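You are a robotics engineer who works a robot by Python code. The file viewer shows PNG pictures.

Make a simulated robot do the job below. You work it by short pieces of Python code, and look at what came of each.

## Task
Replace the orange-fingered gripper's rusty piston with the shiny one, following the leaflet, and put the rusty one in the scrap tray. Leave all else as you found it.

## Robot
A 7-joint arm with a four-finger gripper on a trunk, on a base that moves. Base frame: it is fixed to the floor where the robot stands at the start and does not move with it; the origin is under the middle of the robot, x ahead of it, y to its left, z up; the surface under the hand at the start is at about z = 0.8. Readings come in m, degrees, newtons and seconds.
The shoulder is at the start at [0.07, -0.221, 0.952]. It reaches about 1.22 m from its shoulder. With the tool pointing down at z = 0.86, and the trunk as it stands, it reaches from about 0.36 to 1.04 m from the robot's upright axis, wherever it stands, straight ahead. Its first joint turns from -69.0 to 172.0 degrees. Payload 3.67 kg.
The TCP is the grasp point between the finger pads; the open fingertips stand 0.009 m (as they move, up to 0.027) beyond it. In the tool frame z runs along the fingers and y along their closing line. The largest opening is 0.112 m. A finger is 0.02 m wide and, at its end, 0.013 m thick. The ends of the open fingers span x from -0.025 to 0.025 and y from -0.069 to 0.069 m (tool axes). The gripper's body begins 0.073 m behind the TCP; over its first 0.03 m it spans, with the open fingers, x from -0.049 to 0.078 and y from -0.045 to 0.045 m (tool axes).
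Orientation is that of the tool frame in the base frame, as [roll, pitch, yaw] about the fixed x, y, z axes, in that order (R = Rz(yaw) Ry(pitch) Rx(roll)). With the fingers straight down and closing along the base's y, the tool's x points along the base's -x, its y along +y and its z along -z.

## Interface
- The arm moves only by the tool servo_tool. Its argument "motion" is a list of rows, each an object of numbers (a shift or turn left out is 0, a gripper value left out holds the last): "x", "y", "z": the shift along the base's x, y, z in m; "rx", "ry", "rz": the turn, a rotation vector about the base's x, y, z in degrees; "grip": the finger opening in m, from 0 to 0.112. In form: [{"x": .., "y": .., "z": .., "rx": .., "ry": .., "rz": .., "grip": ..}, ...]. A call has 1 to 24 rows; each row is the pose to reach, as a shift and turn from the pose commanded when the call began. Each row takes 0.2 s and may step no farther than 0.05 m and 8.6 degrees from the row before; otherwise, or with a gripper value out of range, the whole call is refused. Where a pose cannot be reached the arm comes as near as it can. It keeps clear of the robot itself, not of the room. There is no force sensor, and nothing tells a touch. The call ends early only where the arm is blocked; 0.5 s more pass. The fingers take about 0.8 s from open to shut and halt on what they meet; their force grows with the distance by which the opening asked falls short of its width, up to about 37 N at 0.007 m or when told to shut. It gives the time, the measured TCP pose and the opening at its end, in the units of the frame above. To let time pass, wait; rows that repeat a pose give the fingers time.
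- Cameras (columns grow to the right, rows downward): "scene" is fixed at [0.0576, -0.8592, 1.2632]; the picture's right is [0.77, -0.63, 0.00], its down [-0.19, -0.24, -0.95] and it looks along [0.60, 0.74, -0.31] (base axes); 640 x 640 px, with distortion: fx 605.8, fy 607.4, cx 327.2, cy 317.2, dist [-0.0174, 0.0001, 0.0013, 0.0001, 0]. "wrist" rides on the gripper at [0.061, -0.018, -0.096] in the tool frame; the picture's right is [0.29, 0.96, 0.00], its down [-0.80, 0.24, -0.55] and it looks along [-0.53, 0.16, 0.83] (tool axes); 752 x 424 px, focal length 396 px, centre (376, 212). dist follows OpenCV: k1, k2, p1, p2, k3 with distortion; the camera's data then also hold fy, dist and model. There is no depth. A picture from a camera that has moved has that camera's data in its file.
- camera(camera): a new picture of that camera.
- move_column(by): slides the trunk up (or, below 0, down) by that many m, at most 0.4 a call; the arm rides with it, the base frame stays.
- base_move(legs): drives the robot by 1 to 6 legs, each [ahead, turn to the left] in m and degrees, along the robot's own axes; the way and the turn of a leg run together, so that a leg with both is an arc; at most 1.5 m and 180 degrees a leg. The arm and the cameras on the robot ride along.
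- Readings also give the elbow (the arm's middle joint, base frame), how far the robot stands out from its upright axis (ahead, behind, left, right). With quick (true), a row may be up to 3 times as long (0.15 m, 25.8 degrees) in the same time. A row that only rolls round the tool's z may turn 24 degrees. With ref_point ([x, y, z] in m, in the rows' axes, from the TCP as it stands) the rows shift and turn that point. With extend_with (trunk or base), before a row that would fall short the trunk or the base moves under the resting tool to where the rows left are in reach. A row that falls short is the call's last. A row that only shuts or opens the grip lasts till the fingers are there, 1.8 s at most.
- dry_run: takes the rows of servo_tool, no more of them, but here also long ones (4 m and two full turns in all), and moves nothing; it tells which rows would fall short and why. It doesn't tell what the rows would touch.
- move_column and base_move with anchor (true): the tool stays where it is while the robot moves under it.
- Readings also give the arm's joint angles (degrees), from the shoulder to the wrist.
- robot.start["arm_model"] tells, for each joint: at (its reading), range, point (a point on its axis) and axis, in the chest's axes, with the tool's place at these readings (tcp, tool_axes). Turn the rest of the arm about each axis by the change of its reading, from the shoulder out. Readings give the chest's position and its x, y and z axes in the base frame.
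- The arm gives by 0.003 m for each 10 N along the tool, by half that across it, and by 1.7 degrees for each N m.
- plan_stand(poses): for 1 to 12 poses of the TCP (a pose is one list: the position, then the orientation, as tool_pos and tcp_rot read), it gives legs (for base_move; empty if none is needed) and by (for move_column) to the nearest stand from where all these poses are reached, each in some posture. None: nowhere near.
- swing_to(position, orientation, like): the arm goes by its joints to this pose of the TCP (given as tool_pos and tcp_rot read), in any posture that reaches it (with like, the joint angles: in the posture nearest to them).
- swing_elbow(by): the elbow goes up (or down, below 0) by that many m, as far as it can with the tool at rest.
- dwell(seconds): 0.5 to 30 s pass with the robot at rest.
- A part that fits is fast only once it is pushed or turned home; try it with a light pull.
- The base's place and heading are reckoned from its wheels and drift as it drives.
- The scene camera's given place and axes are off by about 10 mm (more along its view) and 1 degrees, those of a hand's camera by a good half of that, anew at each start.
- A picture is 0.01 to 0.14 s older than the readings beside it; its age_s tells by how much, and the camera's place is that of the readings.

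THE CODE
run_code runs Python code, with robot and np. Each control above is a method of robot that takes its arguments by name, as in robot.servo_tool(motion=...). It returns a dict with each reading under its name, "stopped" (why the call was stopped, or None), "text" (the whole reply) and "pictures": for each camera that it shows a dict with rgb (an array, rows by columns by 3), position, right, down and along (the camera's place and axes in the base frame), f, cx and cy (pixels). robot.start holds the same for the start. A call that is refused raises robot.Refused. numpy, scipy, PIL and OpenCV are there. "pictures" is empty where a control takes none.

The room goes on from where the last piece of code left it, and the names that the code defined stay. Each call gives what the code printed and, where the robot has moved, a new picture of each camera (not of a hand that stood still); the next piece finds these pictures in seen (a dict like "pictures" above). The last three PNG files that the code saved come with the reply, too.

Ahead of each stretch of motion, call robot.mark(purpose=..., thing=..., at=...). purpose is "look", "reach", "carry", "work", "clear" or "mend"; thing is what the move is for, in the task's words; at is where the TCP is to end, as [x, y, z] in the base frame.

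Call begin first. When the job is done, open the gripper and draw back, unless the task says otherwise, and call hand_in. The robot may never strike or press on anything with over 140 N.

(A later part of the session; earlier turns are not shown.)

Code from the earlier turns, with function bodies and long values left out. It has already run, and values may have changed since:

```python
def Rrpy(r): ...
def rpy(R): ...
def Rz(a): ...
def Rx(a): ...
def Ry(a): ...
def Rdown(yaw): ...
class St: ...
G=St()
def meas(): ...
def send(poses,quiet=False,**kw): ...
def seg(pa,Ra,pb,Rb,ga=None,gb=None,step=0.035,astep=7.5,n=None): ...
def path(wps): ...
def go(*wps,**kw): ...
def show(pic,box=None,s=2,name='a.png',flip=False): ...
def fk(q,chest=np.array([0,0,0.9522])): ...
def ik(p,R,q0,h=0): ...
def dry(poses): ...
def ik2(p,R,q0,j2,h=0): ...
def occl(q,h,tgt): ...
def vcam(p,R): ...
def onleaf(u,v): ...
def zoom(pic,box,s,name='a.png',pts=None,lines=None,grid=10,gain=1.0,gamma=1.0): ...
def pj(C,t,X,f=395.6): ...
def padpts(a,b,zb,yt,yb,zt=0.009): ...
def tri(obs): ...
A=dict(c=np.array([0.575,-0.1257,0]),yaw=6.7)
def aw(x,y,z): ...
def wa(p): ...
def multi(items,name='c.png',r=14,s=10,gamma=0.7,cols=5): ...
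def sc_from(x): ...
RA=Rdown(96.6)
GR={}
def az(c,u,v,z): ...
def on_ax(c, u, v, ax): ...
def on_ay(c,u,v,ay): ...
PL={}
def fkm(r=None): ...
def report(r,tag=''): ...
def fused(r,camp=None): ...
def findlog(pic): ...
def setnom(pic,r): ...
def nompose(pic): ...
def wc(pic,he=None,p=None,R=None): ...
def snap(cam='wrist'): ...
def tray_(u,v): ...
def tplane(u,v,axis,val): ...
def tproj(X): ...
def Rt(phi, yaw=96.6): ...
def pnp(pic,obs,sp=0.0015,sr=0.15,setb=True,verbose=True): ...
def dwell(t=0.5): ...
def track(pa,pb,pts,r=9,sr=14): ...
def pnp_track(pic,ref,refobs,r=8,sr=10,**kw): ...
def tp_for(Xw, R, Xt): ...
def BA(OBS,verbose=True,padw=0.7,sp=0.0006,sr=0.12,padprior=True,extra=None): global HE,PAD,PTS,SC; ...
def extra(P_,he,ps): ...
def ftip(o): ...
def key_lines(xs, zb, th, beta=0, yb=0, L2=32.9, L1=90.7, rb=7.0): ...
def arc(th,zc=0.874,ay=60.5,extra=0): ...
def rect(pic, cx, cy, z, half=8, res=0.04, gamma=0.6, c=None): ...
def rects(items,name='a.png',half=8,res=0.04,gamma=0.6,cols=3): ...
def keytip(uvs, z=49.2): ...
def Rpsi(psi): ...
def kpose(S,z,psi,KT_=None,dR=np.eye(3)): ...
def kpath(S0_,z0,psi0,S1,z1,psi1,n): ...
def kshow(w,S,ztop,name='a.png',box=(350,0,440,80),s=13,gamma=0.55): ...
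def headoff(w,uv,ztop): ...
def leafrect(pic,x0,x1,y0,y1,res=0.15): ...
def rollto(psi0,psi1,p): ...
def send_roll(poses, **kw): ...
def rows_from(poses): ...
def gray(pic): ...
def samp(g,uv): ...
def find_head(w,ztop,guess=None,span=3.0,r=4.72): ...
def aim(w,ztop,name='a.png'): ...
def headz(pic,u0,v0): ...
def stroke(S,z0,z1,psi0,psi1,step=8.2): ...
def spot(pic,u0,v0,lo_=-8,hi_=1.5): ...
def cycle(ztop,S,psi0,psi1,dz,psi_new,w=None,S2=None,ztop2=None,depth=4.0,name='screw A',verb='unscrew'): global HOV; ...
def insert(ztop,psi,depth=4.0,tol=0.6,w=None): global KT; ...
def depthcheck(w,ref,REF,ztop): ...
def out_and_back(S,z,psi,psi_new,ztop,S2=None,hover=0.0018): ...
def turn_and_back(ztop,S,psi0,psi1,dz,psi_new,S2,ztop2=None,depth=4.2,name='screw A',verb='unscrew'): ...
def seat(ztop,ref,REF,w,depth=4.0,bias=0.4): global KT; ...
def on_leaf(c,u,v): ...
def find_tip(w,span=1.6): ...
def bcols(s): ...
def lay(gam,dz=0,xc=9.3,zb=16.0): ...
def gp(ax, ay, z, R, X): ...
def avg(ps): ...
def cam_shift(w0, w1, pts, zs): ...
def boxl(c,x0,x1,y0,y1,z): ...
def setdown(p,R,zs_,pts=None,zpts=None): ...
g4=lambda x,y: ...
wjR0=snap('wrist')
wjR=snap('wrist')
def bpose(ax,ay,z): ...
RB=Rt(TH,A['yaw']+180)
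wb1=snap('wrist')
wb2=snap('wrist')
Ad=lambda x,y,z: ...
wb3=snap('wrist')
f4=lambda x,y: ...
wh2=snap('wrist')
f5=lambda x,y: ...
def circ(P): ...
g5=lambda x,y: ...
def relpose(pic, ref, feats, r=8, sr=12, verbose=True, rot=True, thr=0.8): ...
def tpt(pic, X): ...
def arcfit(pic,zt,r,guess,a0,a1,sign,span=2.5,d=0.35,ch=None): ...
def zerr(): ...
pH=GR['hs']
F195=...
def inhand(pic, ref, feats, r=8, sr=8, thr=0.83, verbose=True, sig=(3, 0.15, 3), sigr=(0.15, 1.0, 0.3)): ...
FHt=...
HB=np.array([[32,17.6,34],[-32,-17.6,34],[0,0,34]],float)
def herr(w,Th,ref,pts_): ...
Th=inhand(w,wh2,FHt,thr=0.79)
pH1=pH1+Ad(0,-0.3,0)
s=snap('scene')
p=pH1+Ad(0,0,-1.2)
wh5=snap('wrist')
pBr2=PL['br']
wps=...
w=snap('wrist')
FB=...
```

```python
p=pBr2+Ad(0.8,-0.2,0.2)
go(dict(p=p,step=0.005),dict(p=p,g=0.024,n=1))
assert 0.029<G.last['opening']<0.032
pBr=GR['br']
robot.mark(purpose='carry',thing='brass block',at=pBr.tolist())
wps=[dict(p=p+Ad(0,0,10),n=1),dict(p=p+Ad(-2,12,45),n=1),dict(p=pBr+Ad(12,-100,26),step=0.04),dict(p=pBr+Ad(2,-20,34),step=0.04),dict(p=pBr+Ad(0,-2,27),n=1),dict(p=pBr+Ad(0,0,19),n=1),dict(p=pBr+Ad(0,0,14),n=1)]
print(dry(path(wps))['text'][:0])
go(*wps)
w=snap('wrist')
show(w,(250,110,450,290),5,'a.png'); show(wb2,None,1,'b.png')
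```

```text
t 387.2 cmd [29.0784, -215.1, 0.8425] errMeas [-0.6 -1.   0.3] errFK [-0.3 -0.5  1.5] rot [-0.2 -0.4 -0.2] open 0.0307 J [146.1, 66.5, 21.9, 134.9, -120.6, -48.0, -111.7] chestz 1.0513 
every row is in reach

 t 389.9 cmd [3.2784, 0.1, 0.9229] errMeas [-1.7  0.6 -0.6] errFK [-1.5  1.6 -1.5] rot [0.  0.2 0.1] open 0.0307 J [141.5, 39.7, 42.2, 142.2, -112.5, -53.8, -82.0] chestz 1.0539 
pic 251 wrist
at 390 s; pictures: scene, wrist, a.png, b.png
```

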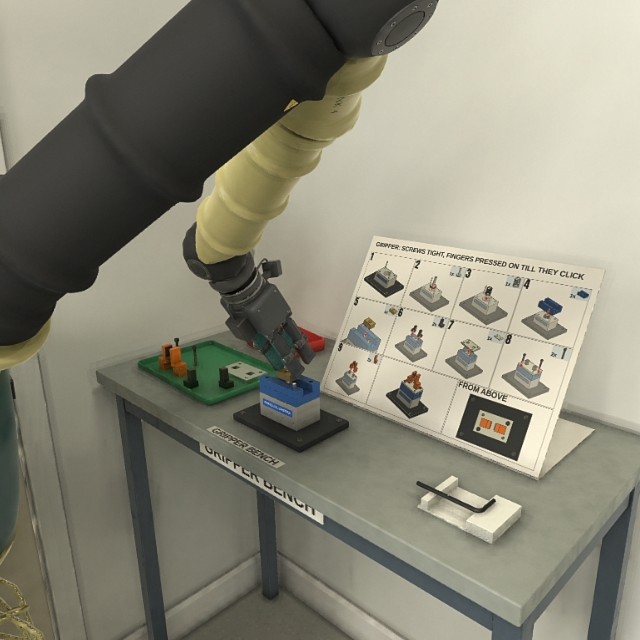

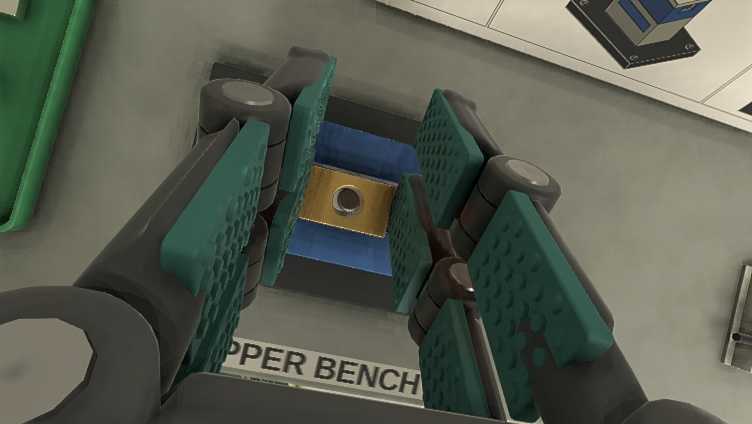

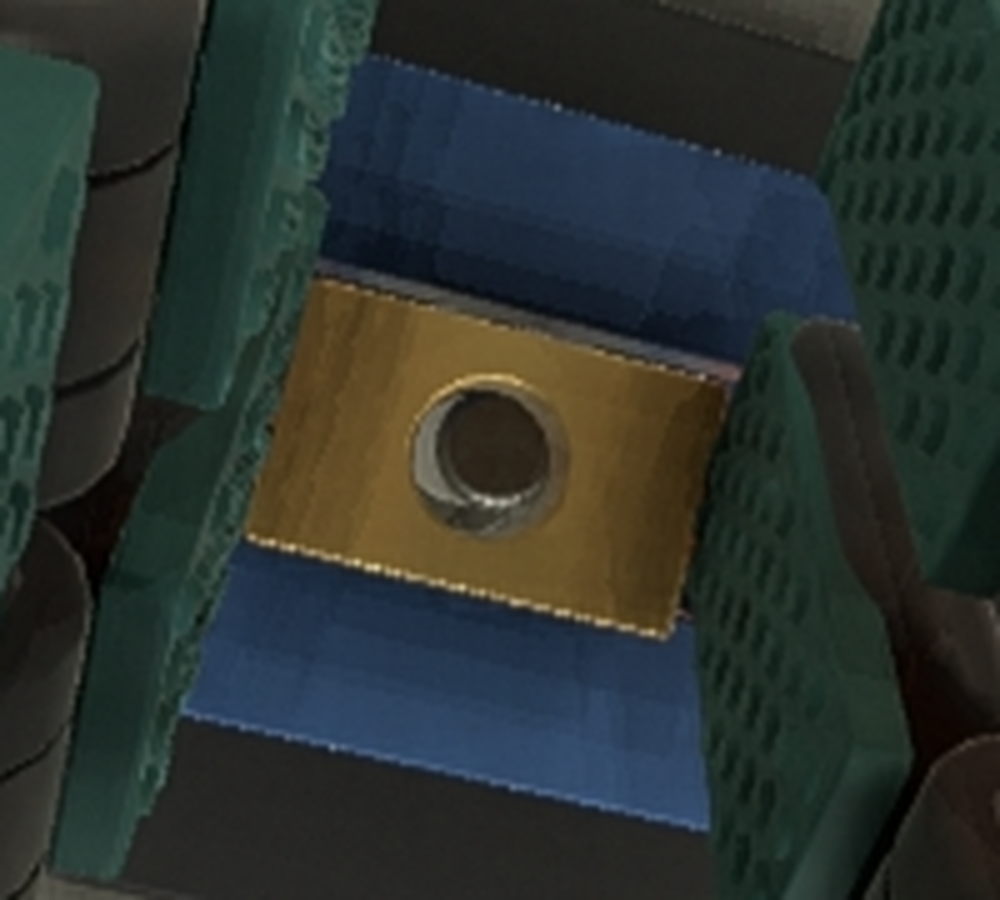

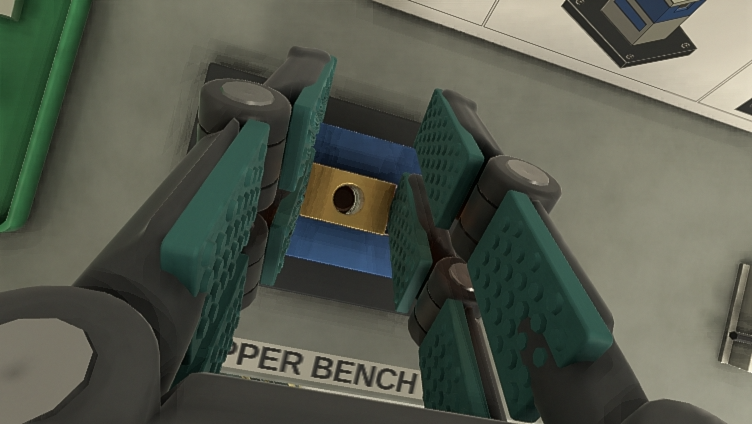

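```python
w251=G.pics[251]
h5=lambda x,y:((x/5+250-0.5),(y/5+110-0.5))
F185=[((210,64),0.812),((621,67),0.825),((696,49),0.83),((686,48),0.83),((12,15),0.8105),((22,225),0.812),((417,391),0.8006),((382,376),0.8006),((262,356),0.8006),((733,335),0.8215),((721,357),0.8167)]
for k in ('bp','bR'): wb2.pop(k,None)
relpose(w251,wb2,F185); relpose(wb1,wb2,F185)
c=wc(w251); zb=0.8775+(w251['bp'][2]-wb1['bp'][2]); print(zb)
print('brass', az(c,*h5(491,456),zb), [az(c,*h5(*q),zb).round(2) for q in [(316,279),(729,384),(670,637),(247,537)]])
print('rod',az(c,*h5(497,443),0.8765))
print('housing',[az(c,*h5(*q),0.879).round(2) for q in [(375,56),(810,177),(187,711),(705,828),(320,258),(735,366)]])
c=wc(wb1)
print('orig brass',az(c,*h5(493,444),0.8775),'orig rod',az(c,*h5(497,445),0.8765),[az(c,*h5(*q),0.879).round(2) for q in [(380,29),(815,149),(175,746),(712,862)]])
```

```text
rel 251 to 185 dA [-0.44  1.96 -0.5 ] drot [-0.01 -0.03  0.18] match [0.99 0.97 0.97 0.94 0.99 0.94 0.74 0.97 0.98 0.91 0.89] res [0.  0.2 0.1 0.1 0.2 0.4 0.1 0.1 0.1 0.2]
rel 182 to 185 dA [  0.16   1.49 -12.55] drot [0.11 0.34 0.06] match [0.99 0.96 0.97 0.95 0.44 0.92 0.71 0.95 0.95 0.33 0.81] res [0.4 1.2 0.5 0.6 2.3 0.9 1.4 0.9]
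0.8895486596740945
brass [-0.8265  1.8954  0.8895] [array([ 8.26, 16.86,  0.89]), array([  8.49, -13.71,   0.89]), array([-10.44, -13.95,   0.89]), array([-10.51,  17.17,   0.89])]
rod [0.5624 0.4882 0.8765]
housing [array([26.65, 16.76,  0.88]), array([ 26.8 , -18.17,   0.88]), array([-24.78,  18.54,   0.88]), array([-24.9 , -22.5 ,   0.88]), array([10.78, 17.1 ,  0.88]), array([ 10.9 , -15.96,   0.88])]
orig brass [0.4349 1.5696 0.8775] orig rod [0.4566 1.183  0.8765] [array([26.54, 16.27,  0.88]), array([ 26.74, -15.83,   0.88]), array([-25.27,  18.13,   0.88]), array([-25.2 , -21.02,   0.88])]
at 390 s; pictures: none, as the robot has not moved
```

```python
Tb=inhand(w251,wb2,[(h5(319,265),0),(h5(733,372),0),(h5(672,626),0),(h5(250,523),0)],verbose=False) if False else None
p_,R_=w251['bp'],w251['bR']; XB=R_.T@(aw(-0.9,1.8,zb)-p_)*1000; print(XB)
p=G.p+Ad(1.3,-0.6,-1.0)
go(dict(p=p,n=1),dict(p=p,n=1))
w=snap('wrist'); relpose(w,wb2,F185); print(tpt(w,XB)-np.array([0.75,0.9,0.8775]))
show(w,(250,110,450,290),5,'a.png')
```

```text
[-21.1059  -0.0236  25.3632]
 t 390.3 cmd [4.5784, -0.5, 0.9219] errMeas [ 1.   0.7 -0.7] errFK [-0.3  1.6 -1. ] rot [0.  0.2 0.2] open 0.0307 J [141.4, 39.7, 42.1, 141.9, -112.5, -53.6, -82.3] chestz 1.0538 
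pic 252 wrist
rel 252 to 185 dA [ 1.91  0.67 -1.23] drot [-0.   -0.02  0.2 ] match [0.98 0.97 0.99 0.96 0.99 0.95 0.93 0.94 0.94 0.92 0.92] res [0.1 0.1 0.1 0.1 0.4 0.8 0.2 0.1 0.1 0.1 0. ]
[ 0.7    -0.3807  0.0113]
at 390 s; pictures: scene, wrist, a.png
```

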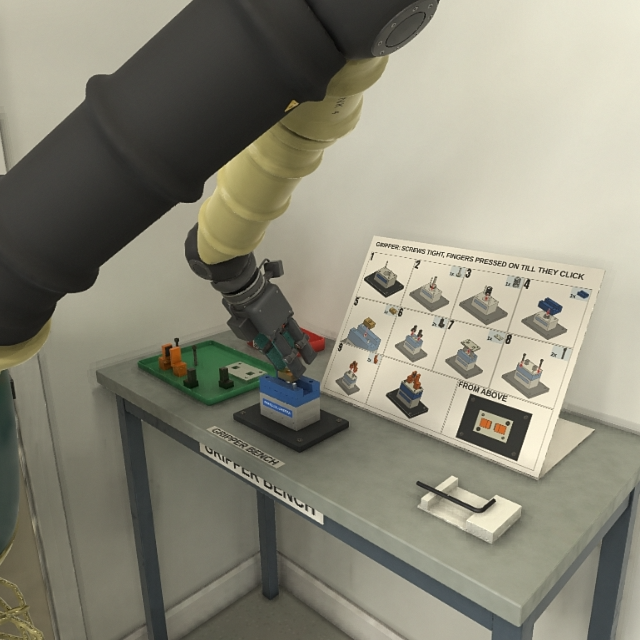

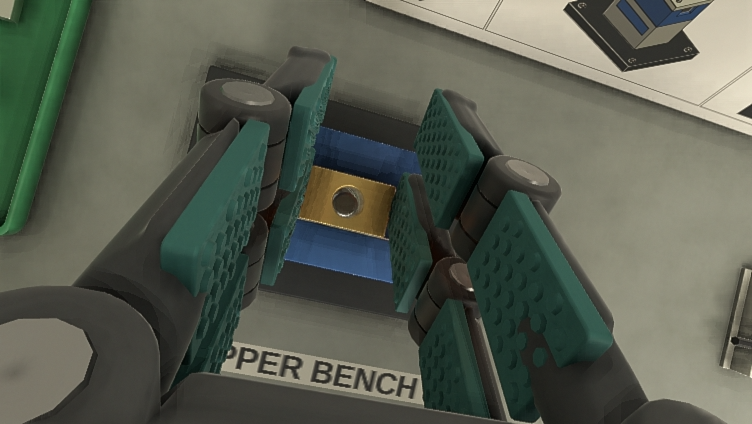

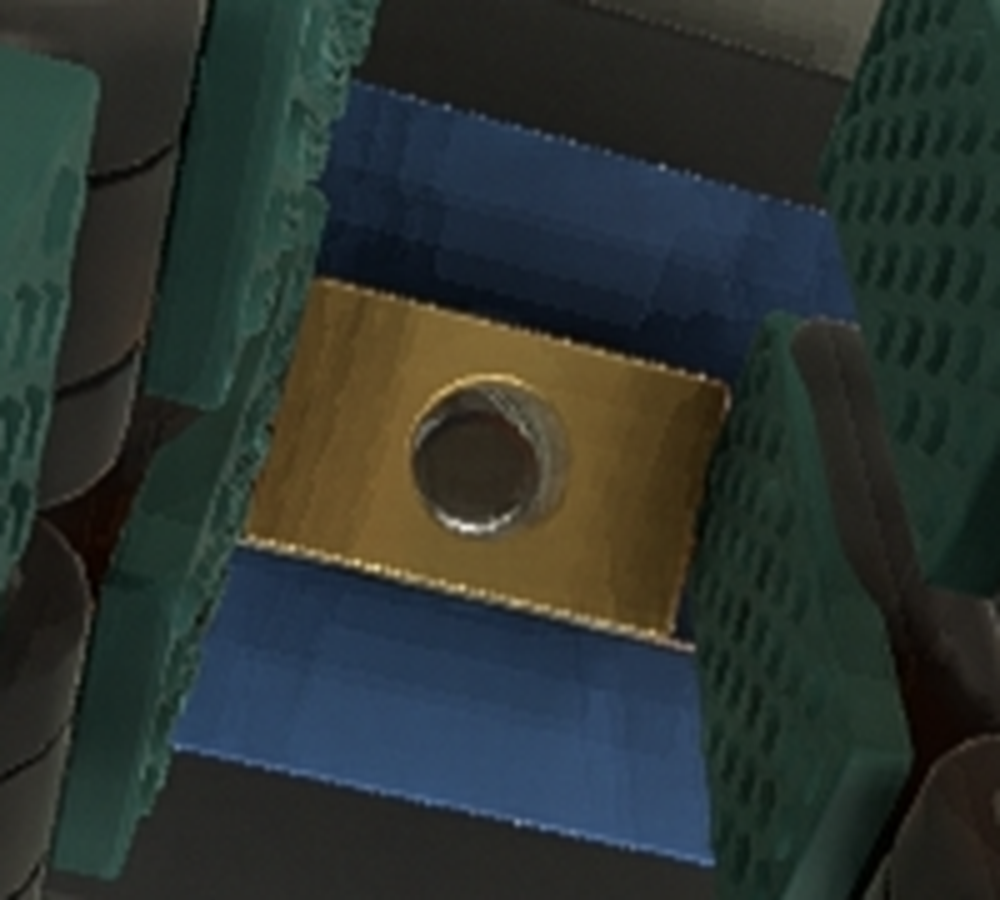

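```python
p=G.p+Ad(-0.55,0.2,0)
go(dict(p=p,n=1),dict(p=p+Ad(0,0,-4.5),step=0.0015))
w=snap('wrist'); relpose(w,wb2,F185); print(tpt(w,XB)-np.array([0.75,0.9,0.8775]),zerr())
show(w,(250,110,450,290),5,'a.png')
```

```text
t 391.5 cmd [4.0284, -0.3, 0.9174] errMeas [ 1.4  1.  -0.1] errFK [-0.5  0.7 -0.5] rot [-0.   0.1  0.1] open 0.0307 J [141.0, 39.7, 41.9, 142.1, -113.4, -53.7, -81.7] chestz 1.0538 
pic 253 wrist
rel 253 to 185 dA [ 1.67  0.3  -4.87] drot [-0.    0.04  0.19] match [0.98 0.97 0.98 0.93 0.98 0.94 0.9  0.97 0.97 0.9  0.94] res [0.1 0.5 0.2 0.3 0.2 0.6 0.4 0.3 0.4 0.3 0.2]
[ 0.4224 -0.7538  0.0077] (np.float64(-0.05447317241125127), np.float64(-0.486501514245008))
at 391 s; pictures: scene, wrist, a.png
```

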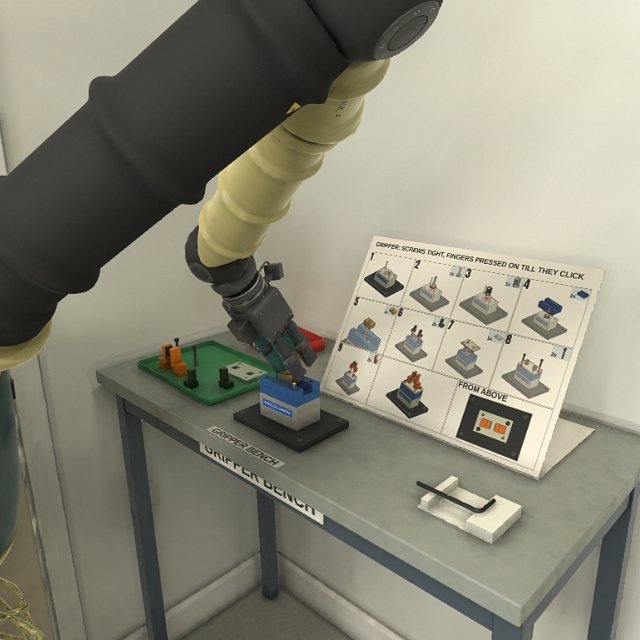

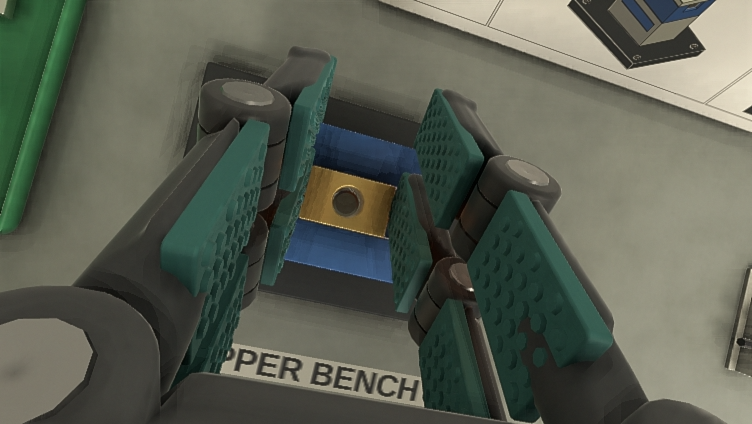

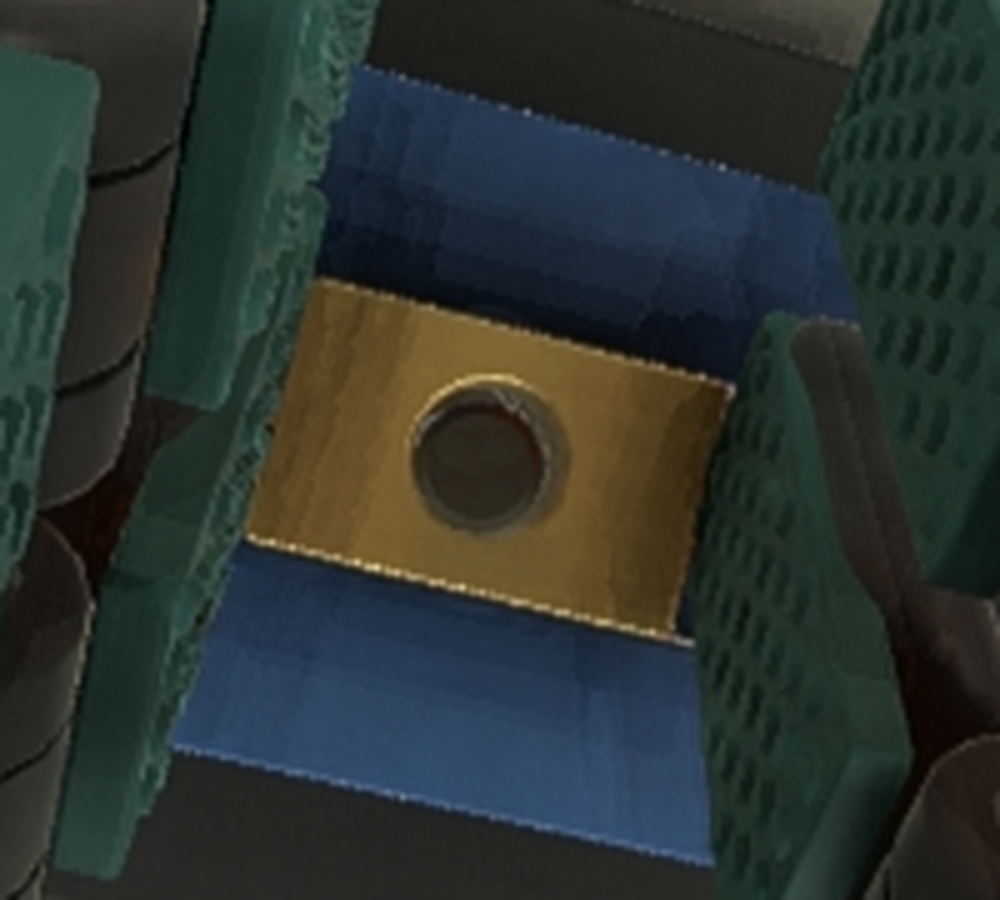

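```python
p=G.p+Ad(-0.2,0.6,0)
go(dict(p=p+Ad(0,0,-1),n=1),dict(p=p+Ad(0,0,-9.2),step=0.0021))
w=snap('wrist'); relpose(w,wb2,F185); print(tpt(w,XB)-np.array([0.75,0.9,0.8775]),zerr())
show(w,(250,110,450,290),5,'a.png')
```

```text
t 392.8 cmd [3.8284, 0.3, 0.9082] errMeas [-0.6  0.8 -0.3] errFK [-1.1  1.5  0.4] rot [-0.   0.1  0.1] open 0.0307 J [139.7, 39.6, 42.1, 142.3, -114.9, -54.2, -80.6] chestz 1.0522 
pic 254 wrist
rel 254 to 185 dA [ -0.84   0.05 -13.56] drot [ 0.8  -0.43  0.4 ] match [0.99 0.96 0.99 0.92 0.22 0.91 0.73 0.95 0.98 0.41 0.69] res [1.8 1.4 0.3 0.5 3.1 0.2 1.7]
[-1.8159 -0.5518 -0.001 ] (np.float64(-0.25447317241122924), np.float64(0.3874908688280554))
at 393 s; pictures: scene, wrist, a.png
```

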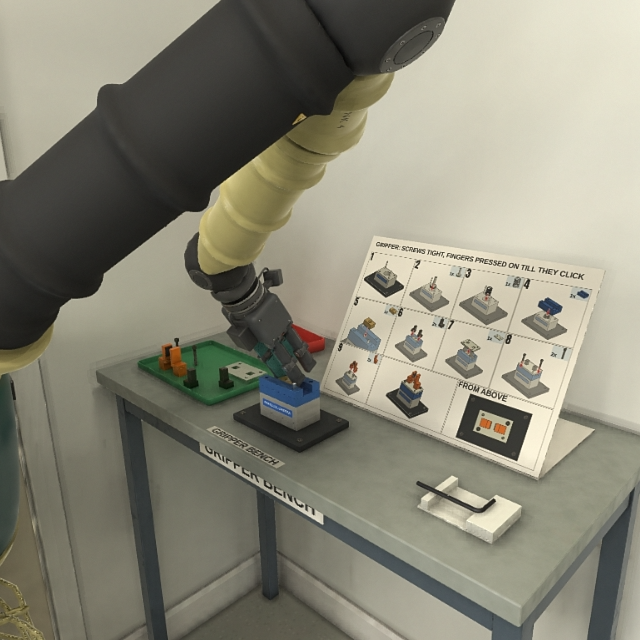

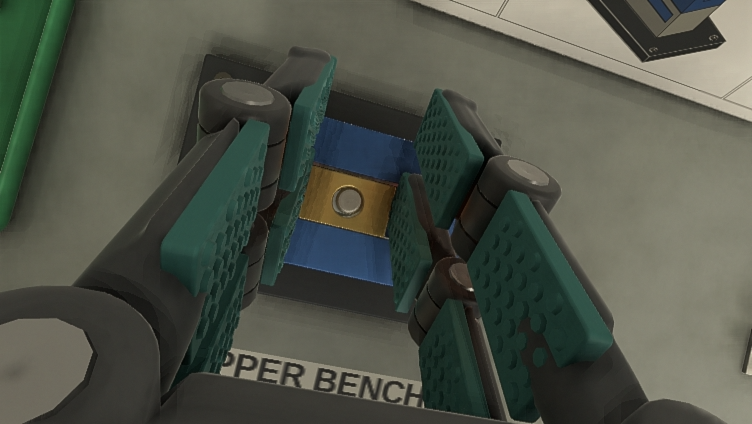

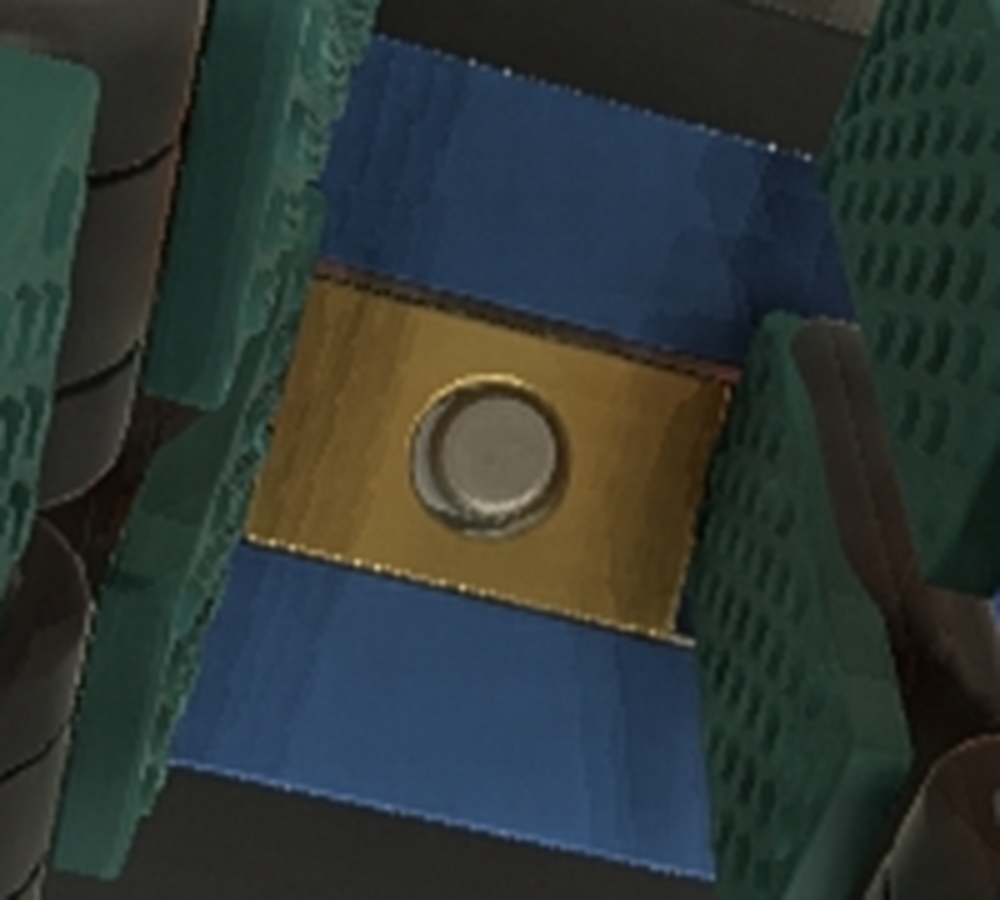

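```python
w0=w
p=G.p+Ad(0.2,0,-1.2)
go(dict(p=p,n=1))
w=snap('wrist')
F254=[((206,56),0.812),((646,60),0.825),((725,42),0.83),((222,76),0.812),((400,392),0.8006),((330,375),0.8006),((262,363),0.8006)]
for k in ('bp','bR'): w0.pop(k,None)
relpose(w,w0,F254)
robot.mark(purpose='clear',thing='brass block',at=(p+[0,0,0.03]).tolist())
go(dict(p=p+Ad(0,0,1.0),n=1),dict(p=p+Ad(0,0,1.0),g=0.037,n=1))
w=snap('wrist'); s=snap('scene'); relpose(w,w0,F254)
show(w,(200,60,560,340),4,'a.png')
```

```text
t 393.3 cmd [4.0284, 0.3, 0.907] errMeas [-0.5  0.7  0.9] errFK [-0.7  1.5  1.7] rot [0.1 0.2 0.1] open 0.0307 J [139.7, 39.6, 42.1, 142.2, -114.8, -54.1, -80.7] chestz 1.0523 
pic 255 wrist
rel 255 to 254 dA [ 0.28 -0.13  0.04] drot [-0.    0.04  0.01] match [0.98 0.99 0.99 0.94 0.98 0.95 0.96] res [0.1 0.1 0.1 0.2 0.1 0.1 0.1]
 t 394.0 cmd [4.0284, 0.3, 0.908] errMeas [ 0.5 -0.8 -0.8] errFK [-0.8  1.3  0.1] rot [0.  0.2 0.2] open 0.0368 J [139.7, 39.6, 42.0, 142.2, -114.8, -54.0, -80.8] chestz 1.0521 
pic 256 wrist
pic 257 scene
rel 256 to 254 dA [ 0.77 -0.08 -0.5 ] drot [0.02 0.06 0.03] match [0.98 0.99 0.99 0.8  0.97 0.95 0.95] res [0.  0.1 0.  0.1 0.1 0.1]
at 394 s; pictures: scene, wrist, a.png
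```

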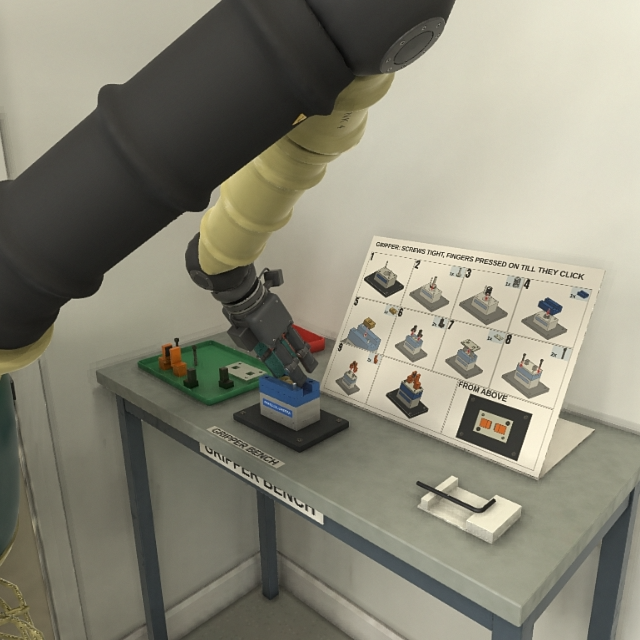

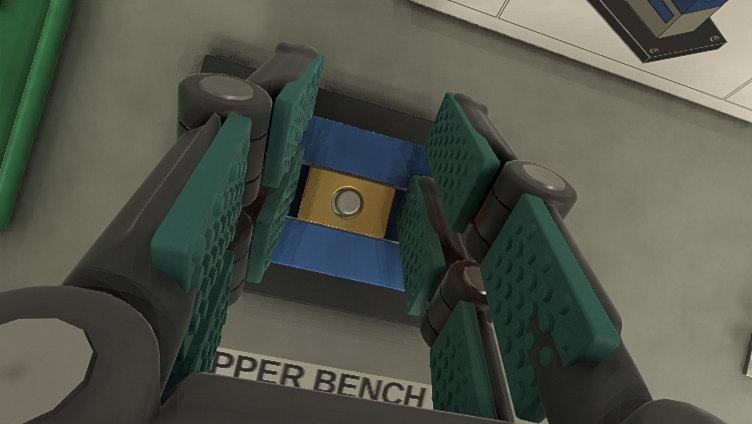

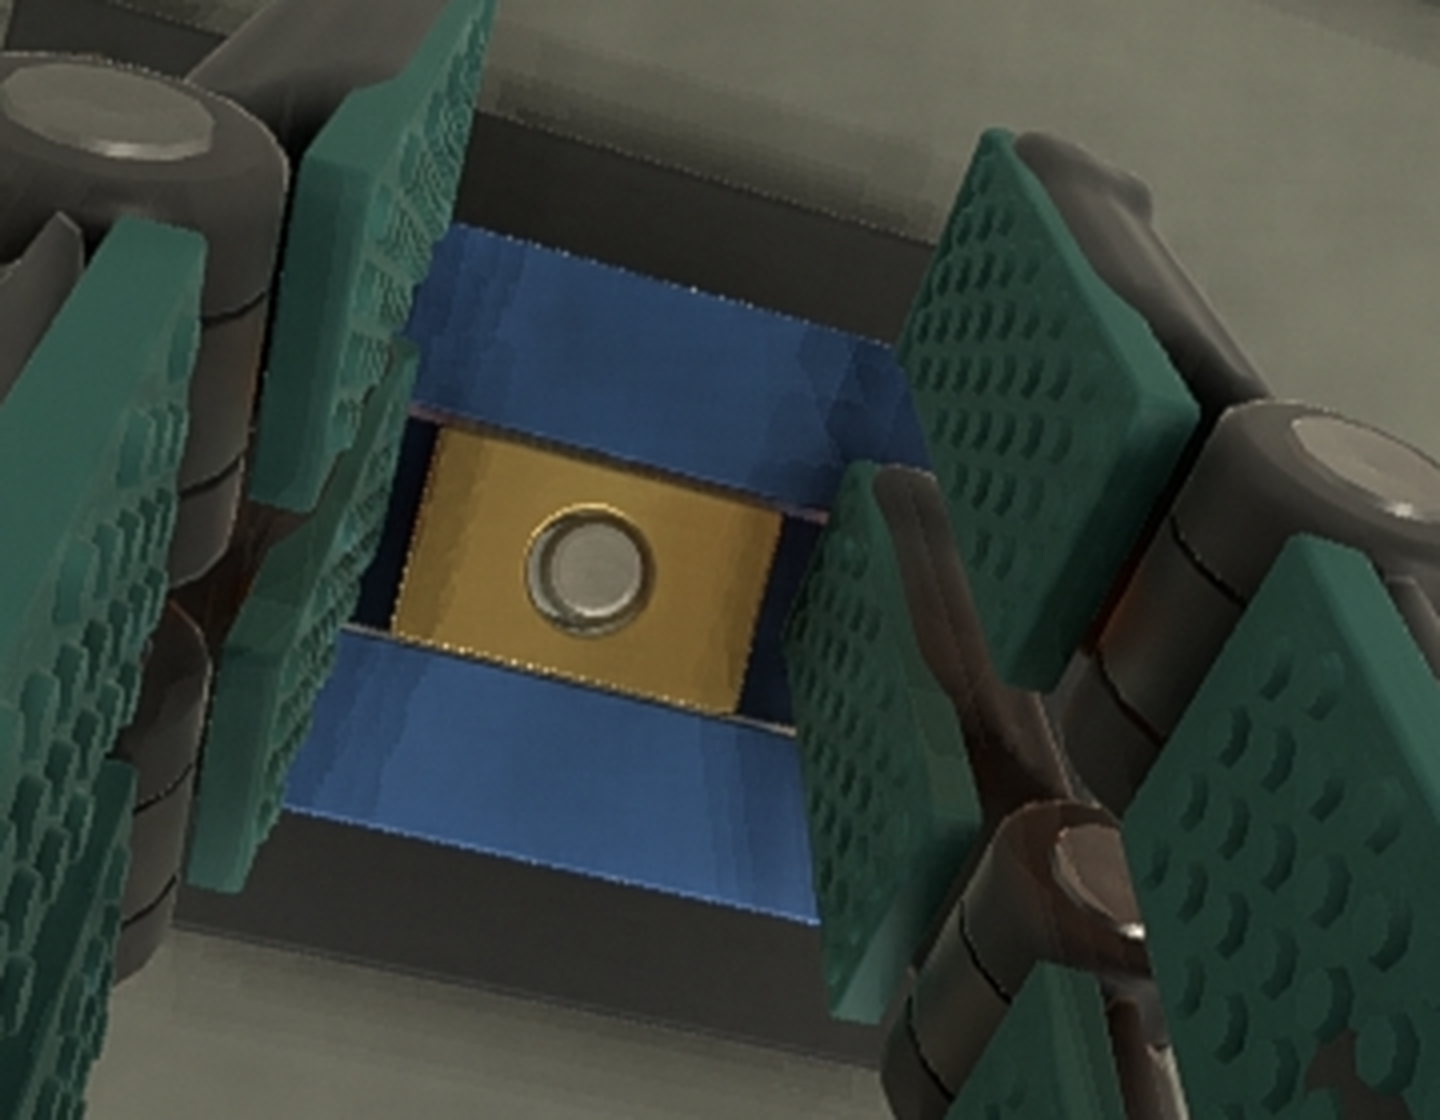

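```python
p=G.p
go(dict(p=p+Ad(-0.6,0,5),n=1),dict(p=p+Ad(-0.6,0,22),step=0.009),quiet=True)
pK2=PL['jR']
robot.mark(purpose='reach',thing='right jaw',at=pK2.tolist())
wps=[dict(p=bpose(-4,22,0.92),R=Rt(30,A['yaw']+174),n=1),dict(p=aw(11,190,0.915),R=Rpsi(97),step=0.045,astep=8.3,g=0.026),dict(p=pK2+Ad(0,-1,32),R=RA,n=1),dict(p=pK2+Ad(0,0,16),step=0.008)]
print(dry(path(wps))['text'][:0])
go(*wps)
w=snap('wrist')
FJR=[((363,35),0.8145),((417,54),0.8145),((363,96),0.839),((402,106),0.839),((253,17),0.8105),((141,163),0.8105),((120,181),0.8105),((620,15),0.812),((385,291),0.823),((174,3),0.8105),((216,57),0.8105)]
relpose(w,wjR,FJR)
show(w,(276,0,476,200),5,'a.png')
```

```text
every row is in reach

 t 398.5 cmd [14.0, 208.0, 0.8698] errMeas [-0.6 -0.6 -0.7] errFK [-0.6  0.5 -0.8] rot [-0.1  0.1 -0.1] open 0.0258 J [130.3, 12.1, 52.7, 117.8, -60.1, -52.6, -14.6] chestz 1.0514 
pic 258 wrist
rel 258 to 177 dA [ 0.43 -0.19 15.74] drot [ 0.1   0.31 -0.18] match [0.77 0.9  0.88 0.94 0.81 0.95 0.99 0.92 0.72 0.51 0.98] res [0.3 0.4 0.3 0.1 0.2 0.  0.3 0.2]
at 399 s; pictures: scene, wrist, a.png
```

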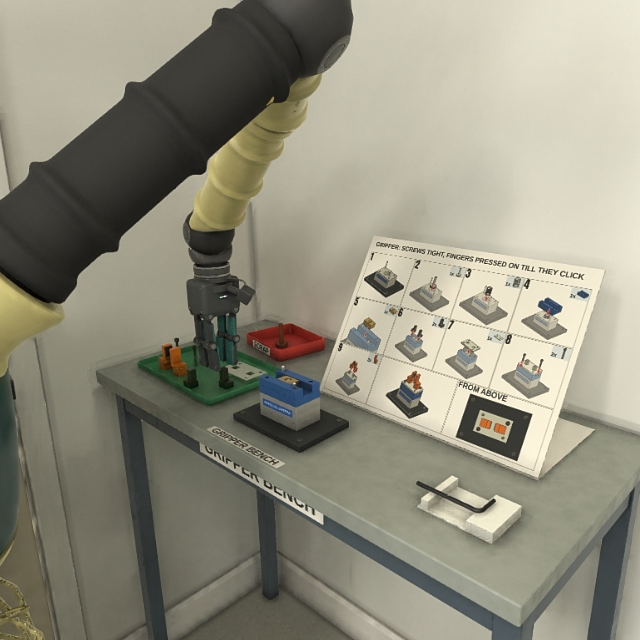

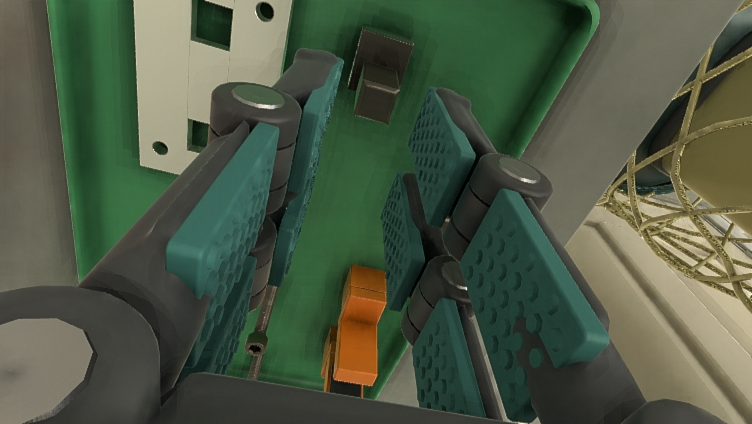

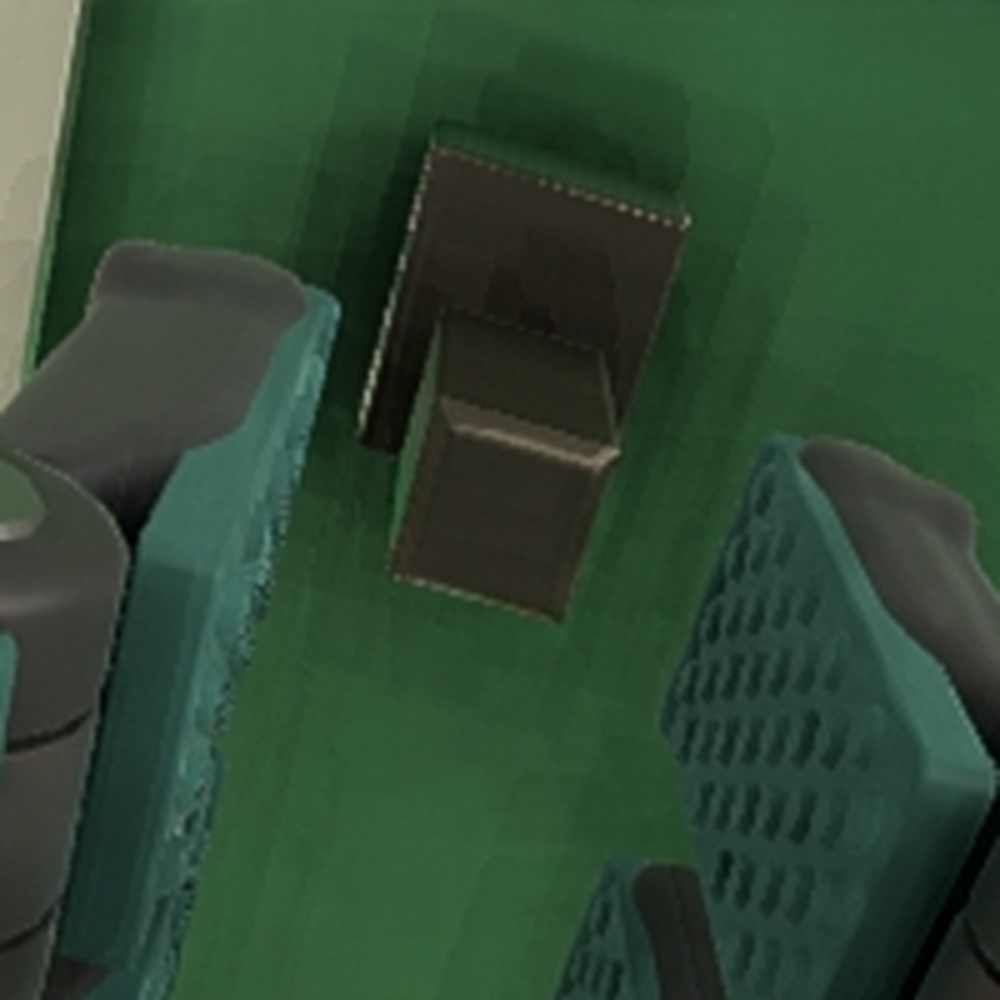

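```python
p=pK2+Ad(0,0,0.3)
go(dict(p=p+Ad(0,0,3),step=0.007),dict(p=p,n=1),dict(p=p,g=0.0,n=1))
assert 0.011<G.last['opening']<0.0135
pK=GR['jR']
robot.mark(purpose='carry',thing='right jaw',at=pK.tolist())
wps=[dict(p=p+Ad(0,0,10),n=1),dict(p=p+Ad(0,-8,42),n=1),dict(p=aw(8,130,0.935),step=0.04),dict(p=aw(1,15,0.948),step=0.04),dict(p=pK+Ad(0,-0.5,27),n=1),dict(p=pK+Ad(0,-1,19),n=1),dict(p=pK+Ad(0,-1,14.5),n=1)]
print(dry(path(wps))['text'][:0])
go(*wps)
w=snap('wrist'); wj=w
w174=G.pics[174]
show(w,(276,0,476,200),5,'a.png')
FJt=[((363,38.5),38.5),((417.5,54),38.5),((366,101),13),((398,110),13),((398,82),38.5)]
Tj=inhand(w,w174,FJt,r=6,thr=0.7)
F174=[((340,28.5),0.879),((432,63),0.886),((461.5,35.5),0.879),((423,21),0.879),((140,84),0.806),((152,98),0.803),((322,372),0.839),((590,28),0.8006),((548,97),0.8006),((137,232),0.812)]
for k in ('bp','bR'): w174.pop(k,None)
relpose(w,w174,F174); relpose(G.pics[173],w174,F174); relpose(wjR0,w174,F174)
```

```text
t 399.9 cmd [14.0, 208.0, 0.8541] errMeas [-0.   0.4 -2.2] errFK [-0.5  0.3 -1.4] rot [-0.1  0.1 -0.1] open 0.012 J [129.5, 11.3, 51.6, 117.9, -61.2, -51.1, -14.0] chestz 1.0514 
every row is in reach

 t 402.5 cmd [0.2, -7.8, 0.9305] errMeas [ 0.2 -0.7  1.9] errFK [-0.3  1.5  2. ] rot [ 0.  0. -0.] open 0.012 J [139.5, 37.3, 44.8, 125.8, -62.3, -62.3, -30.6] chestz 1.051 
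pic 259 wrist
inhand rot [ 0.01  0.23 -0.  ] t [-0.02  0.02 -0.28] match [0.82 0.59 0.95 0.91 0.89] res [0.1 0.2 0.2 0.1]
rel 259 to 174 dA [ -0.72  -0.82 -10.82] drot [-0.01  0.01 -0.23] match [0.73 0.9  0.98 0.94 0.83 0.99 0.86 0.94 0.87 0.93] res [1.1 0.3 0.9 0.6 0.4 0.5 3.3 7.  0.3]
rel 173 to 174 dA [ -0.72  -1.89 -27.2 ] drot [ 1.3   0.44 -1.02] match [0.45 0.87 0.98 0.86 0.79 0.98 0.76 0.93 0.9  0.86] res [0.6 2.1 1.3 0.9 0.3 3.9 4.2]
rel 172 to 174 dA [ -1.55  -0.94 -26.45] drot [ 0.16 -0.3  -0.41] match [0.37 0.79 0.98 0.88 0.85 0.97 0.73 0.94 0.87 0.23] res [1.5 1.2 0.2 0.1 6.  3.7]
at 402 s; pictures: scene, wrist, a.png
```

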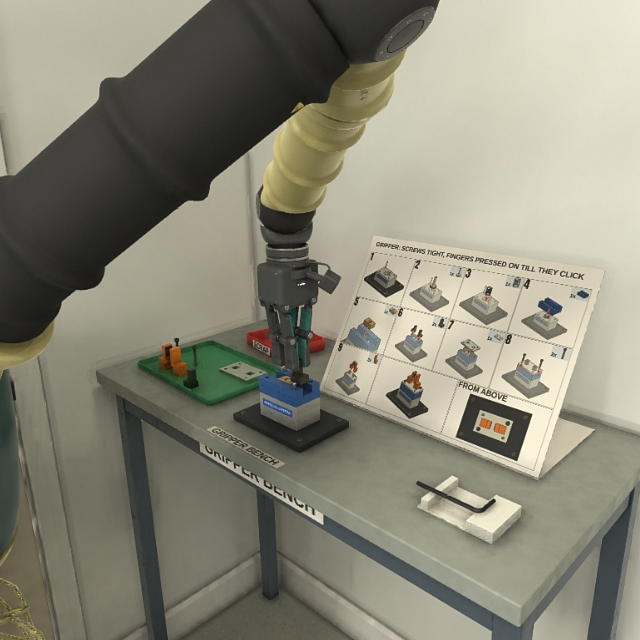

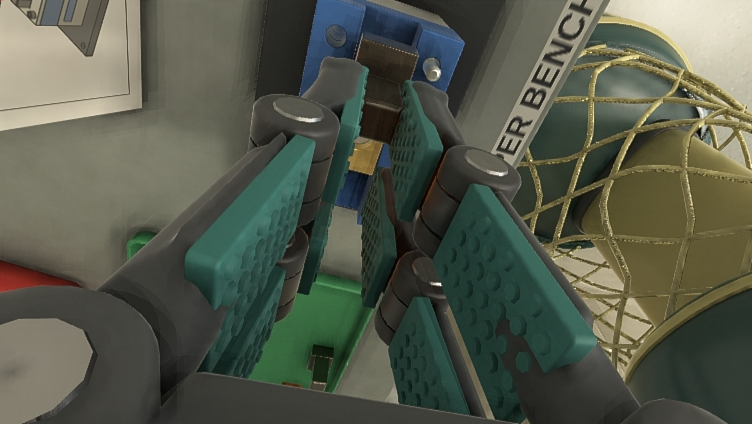

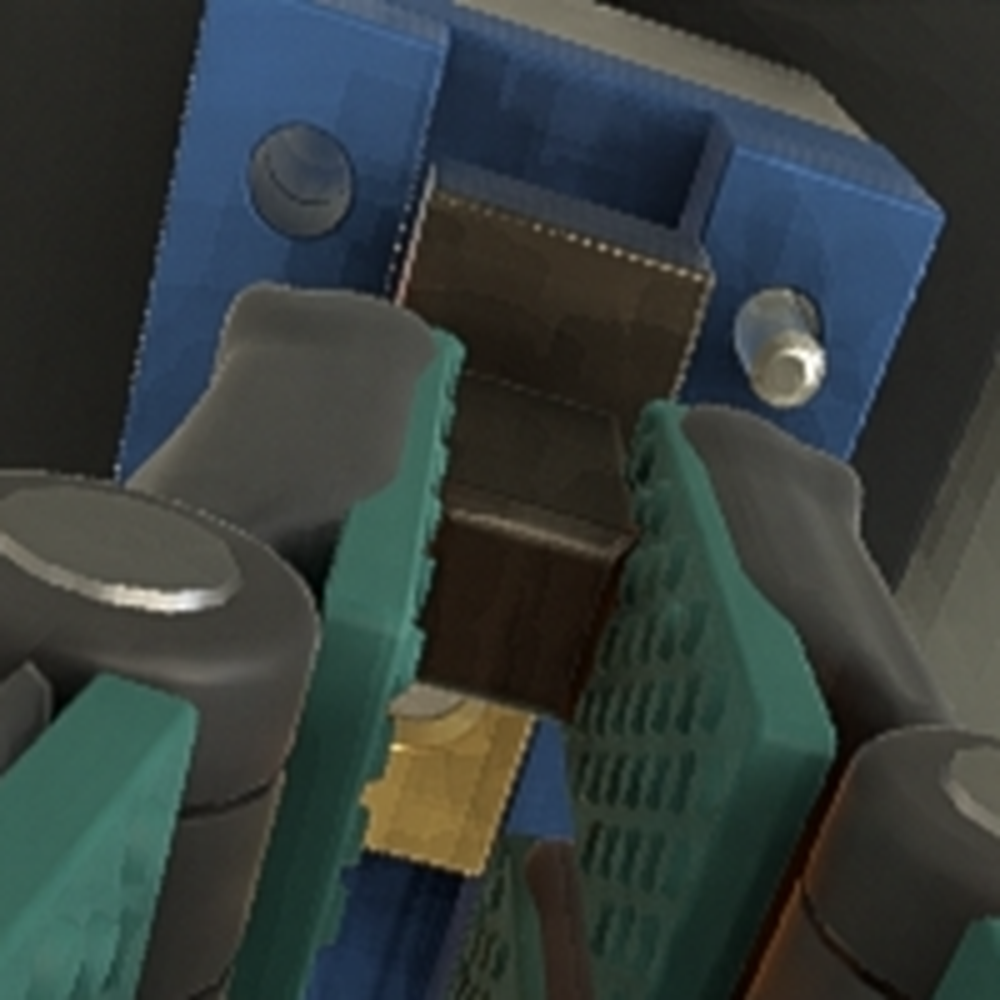

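```python
j5=lambda x,y:((x/5+276-0.5),(y/5-0.5))
OB259=[(aw(17.6,-32,0.879),j5(302,180)),(aw(-26,-43,0.879),j5(944,214)),(aw(10,-43,0.879),j5(445,42)),(aw(-10,-43,0.879),j5(732,152)),('dowelR',j5(790,372)),(aw(-10,43,0.879),(356.3,223.5))]
OB172=[(aw(17.6,-32,0.879),j5(277,238)),(aw(-26,-43,0.879),j5(978,264)),(aw(10,-43,0.879),j5(437,85)),(aw(-10,-43,0.879),j5(749,203)),(aw(26,-43,0.879),j5(177,18))]
pnp(wj,OB259[:5]); pnp(wjR0,OB172)
c=wc(wjR0); print('orig jaw',[az(c,*j5(*q),0.8775).round(2) for q in [(433,183),(703,267),(335,510)]],'brass',[az(c,*j5(*q),0.8775).round(2) for q in [(243,892),(476,952)]],'post',[az(c,*j5(*q),0.903).round(2) for q in [(446,499),(601,545),(558,708),(396,663)]])
c=wc(wj); zt=wj['bp'][2]-(wjR0['bp'][2]-0.8775)+0.0003; print(zt)
print('now jaw',[az(c,*j5(*q),zt).round(2) for q in [(432,192),(712,272)]],'brass',[az(c,*j5(*q),0.8775).round(2) for q in [(480,876),(365,848)]],'post',[az(c,*j5(*q),zt+0.0255).round(2) for q in [(455,513),(615,555)]])
```

```text
pnp [-0.4402 -6.6628  0.9316] vs cmd [-0.64  1.14  1.15] rot vs cmd [0.09 0.06 0.04] res [-0.6  0.7  0.8  0.4  0.8  1.3 -0.  -1.7 -0.9 -1.7]
pnp [-0.6619 -7.4425  0.9181] vs cmd [-0.86 -0.64  2.13] rot vs cmd [ 0.07 -0.05 -0.15] res [-0.3  0.2  0.4  1.4  0.1  1.7 -0.7 -1.8  0.4 -1.9]
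orig jaw [array([  8.87, -37.74,   0.88]), array([ -9.18, -37.88,   0.88]), array([  9.74, -15.58,   0.88])] brass [array([ 9.31, 15.79,  0.88]), array([-9.57, 15.86,  0.88])] post [array([  4.43, -26.87,   0.9 ]), array([ -4.69, -26.84,   0.9 ]), array([ -5.36, -16.66,   0.9 ]), array([  4.59, -16.66,   0.9 ])]
0.8913169533490748
now jaw [array([  9.04, -36.46,   0.89]), array([ -9.55, -37.05,   0.89])] brass [array([-9.94, 17.18,  0.88]), array([ 0.11, 17.39,  0.88])] post [array([  4.01, -25.56,   0.92]), array([ -5.33, -25.84,   0.92])]
at 402 s; pictures: none, as the robot has not moved
```

```python
show(wjR0,None,2,'a.png')
FF=[(j5(277,225),0.879),(j5(978,264),0.879),(j5(437,85),0.879),(j5(749,203),0.879),(j5(722,165),0.868),(j5(829,98),0.812),((119,103),0.806),((131,118),0.803),((564,108),0.8006),((592,62),0.8006),((372,305),0.812)]
relpose(wj,wjR0,FF,r=6,sr=8,thr=0.85)
c=wc(wj); zt=wj['bp'][2]-(wjR0['bp'][2]-0.8775)+0.0003; print(zt)
print('now jaw',[az(c,*j5(*q),zt).round(2) for q in [(432,192),(712,272)]],'brass',[az(c,*j5(*q),0.8775).round(2) for q in [(480,876),(365,848)]],'post',[az(c,*j5(*q),zt+0.0255).round(2) for q in [(455,513),(615,555)]])
```

```text
rel 259 to 172 dA [ 0.33  1.17 15.48] drot [-0.68  0.02  0.12] match [0.64 0.99 0.94 0.95 0.96 0.99 0.83 0.96 0.89 0.71 0.31] res [0.5 1.1 0.3 0.1 0.8 0.2 4.9]
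0.8932801812585331
now jaw [array([  9.17, -36.5 ,   0.89]), array([ -9.47, -37.08,   0.89])] brass [array([-9.97, 17.78,  0.88]), array([ 0.19, 17.99,  0.88])] post [array([  4.1 , -25.28,   0.92]), array([ -5.26, -25.55,   0.92])]
at 402 s; pictures: a.png
```

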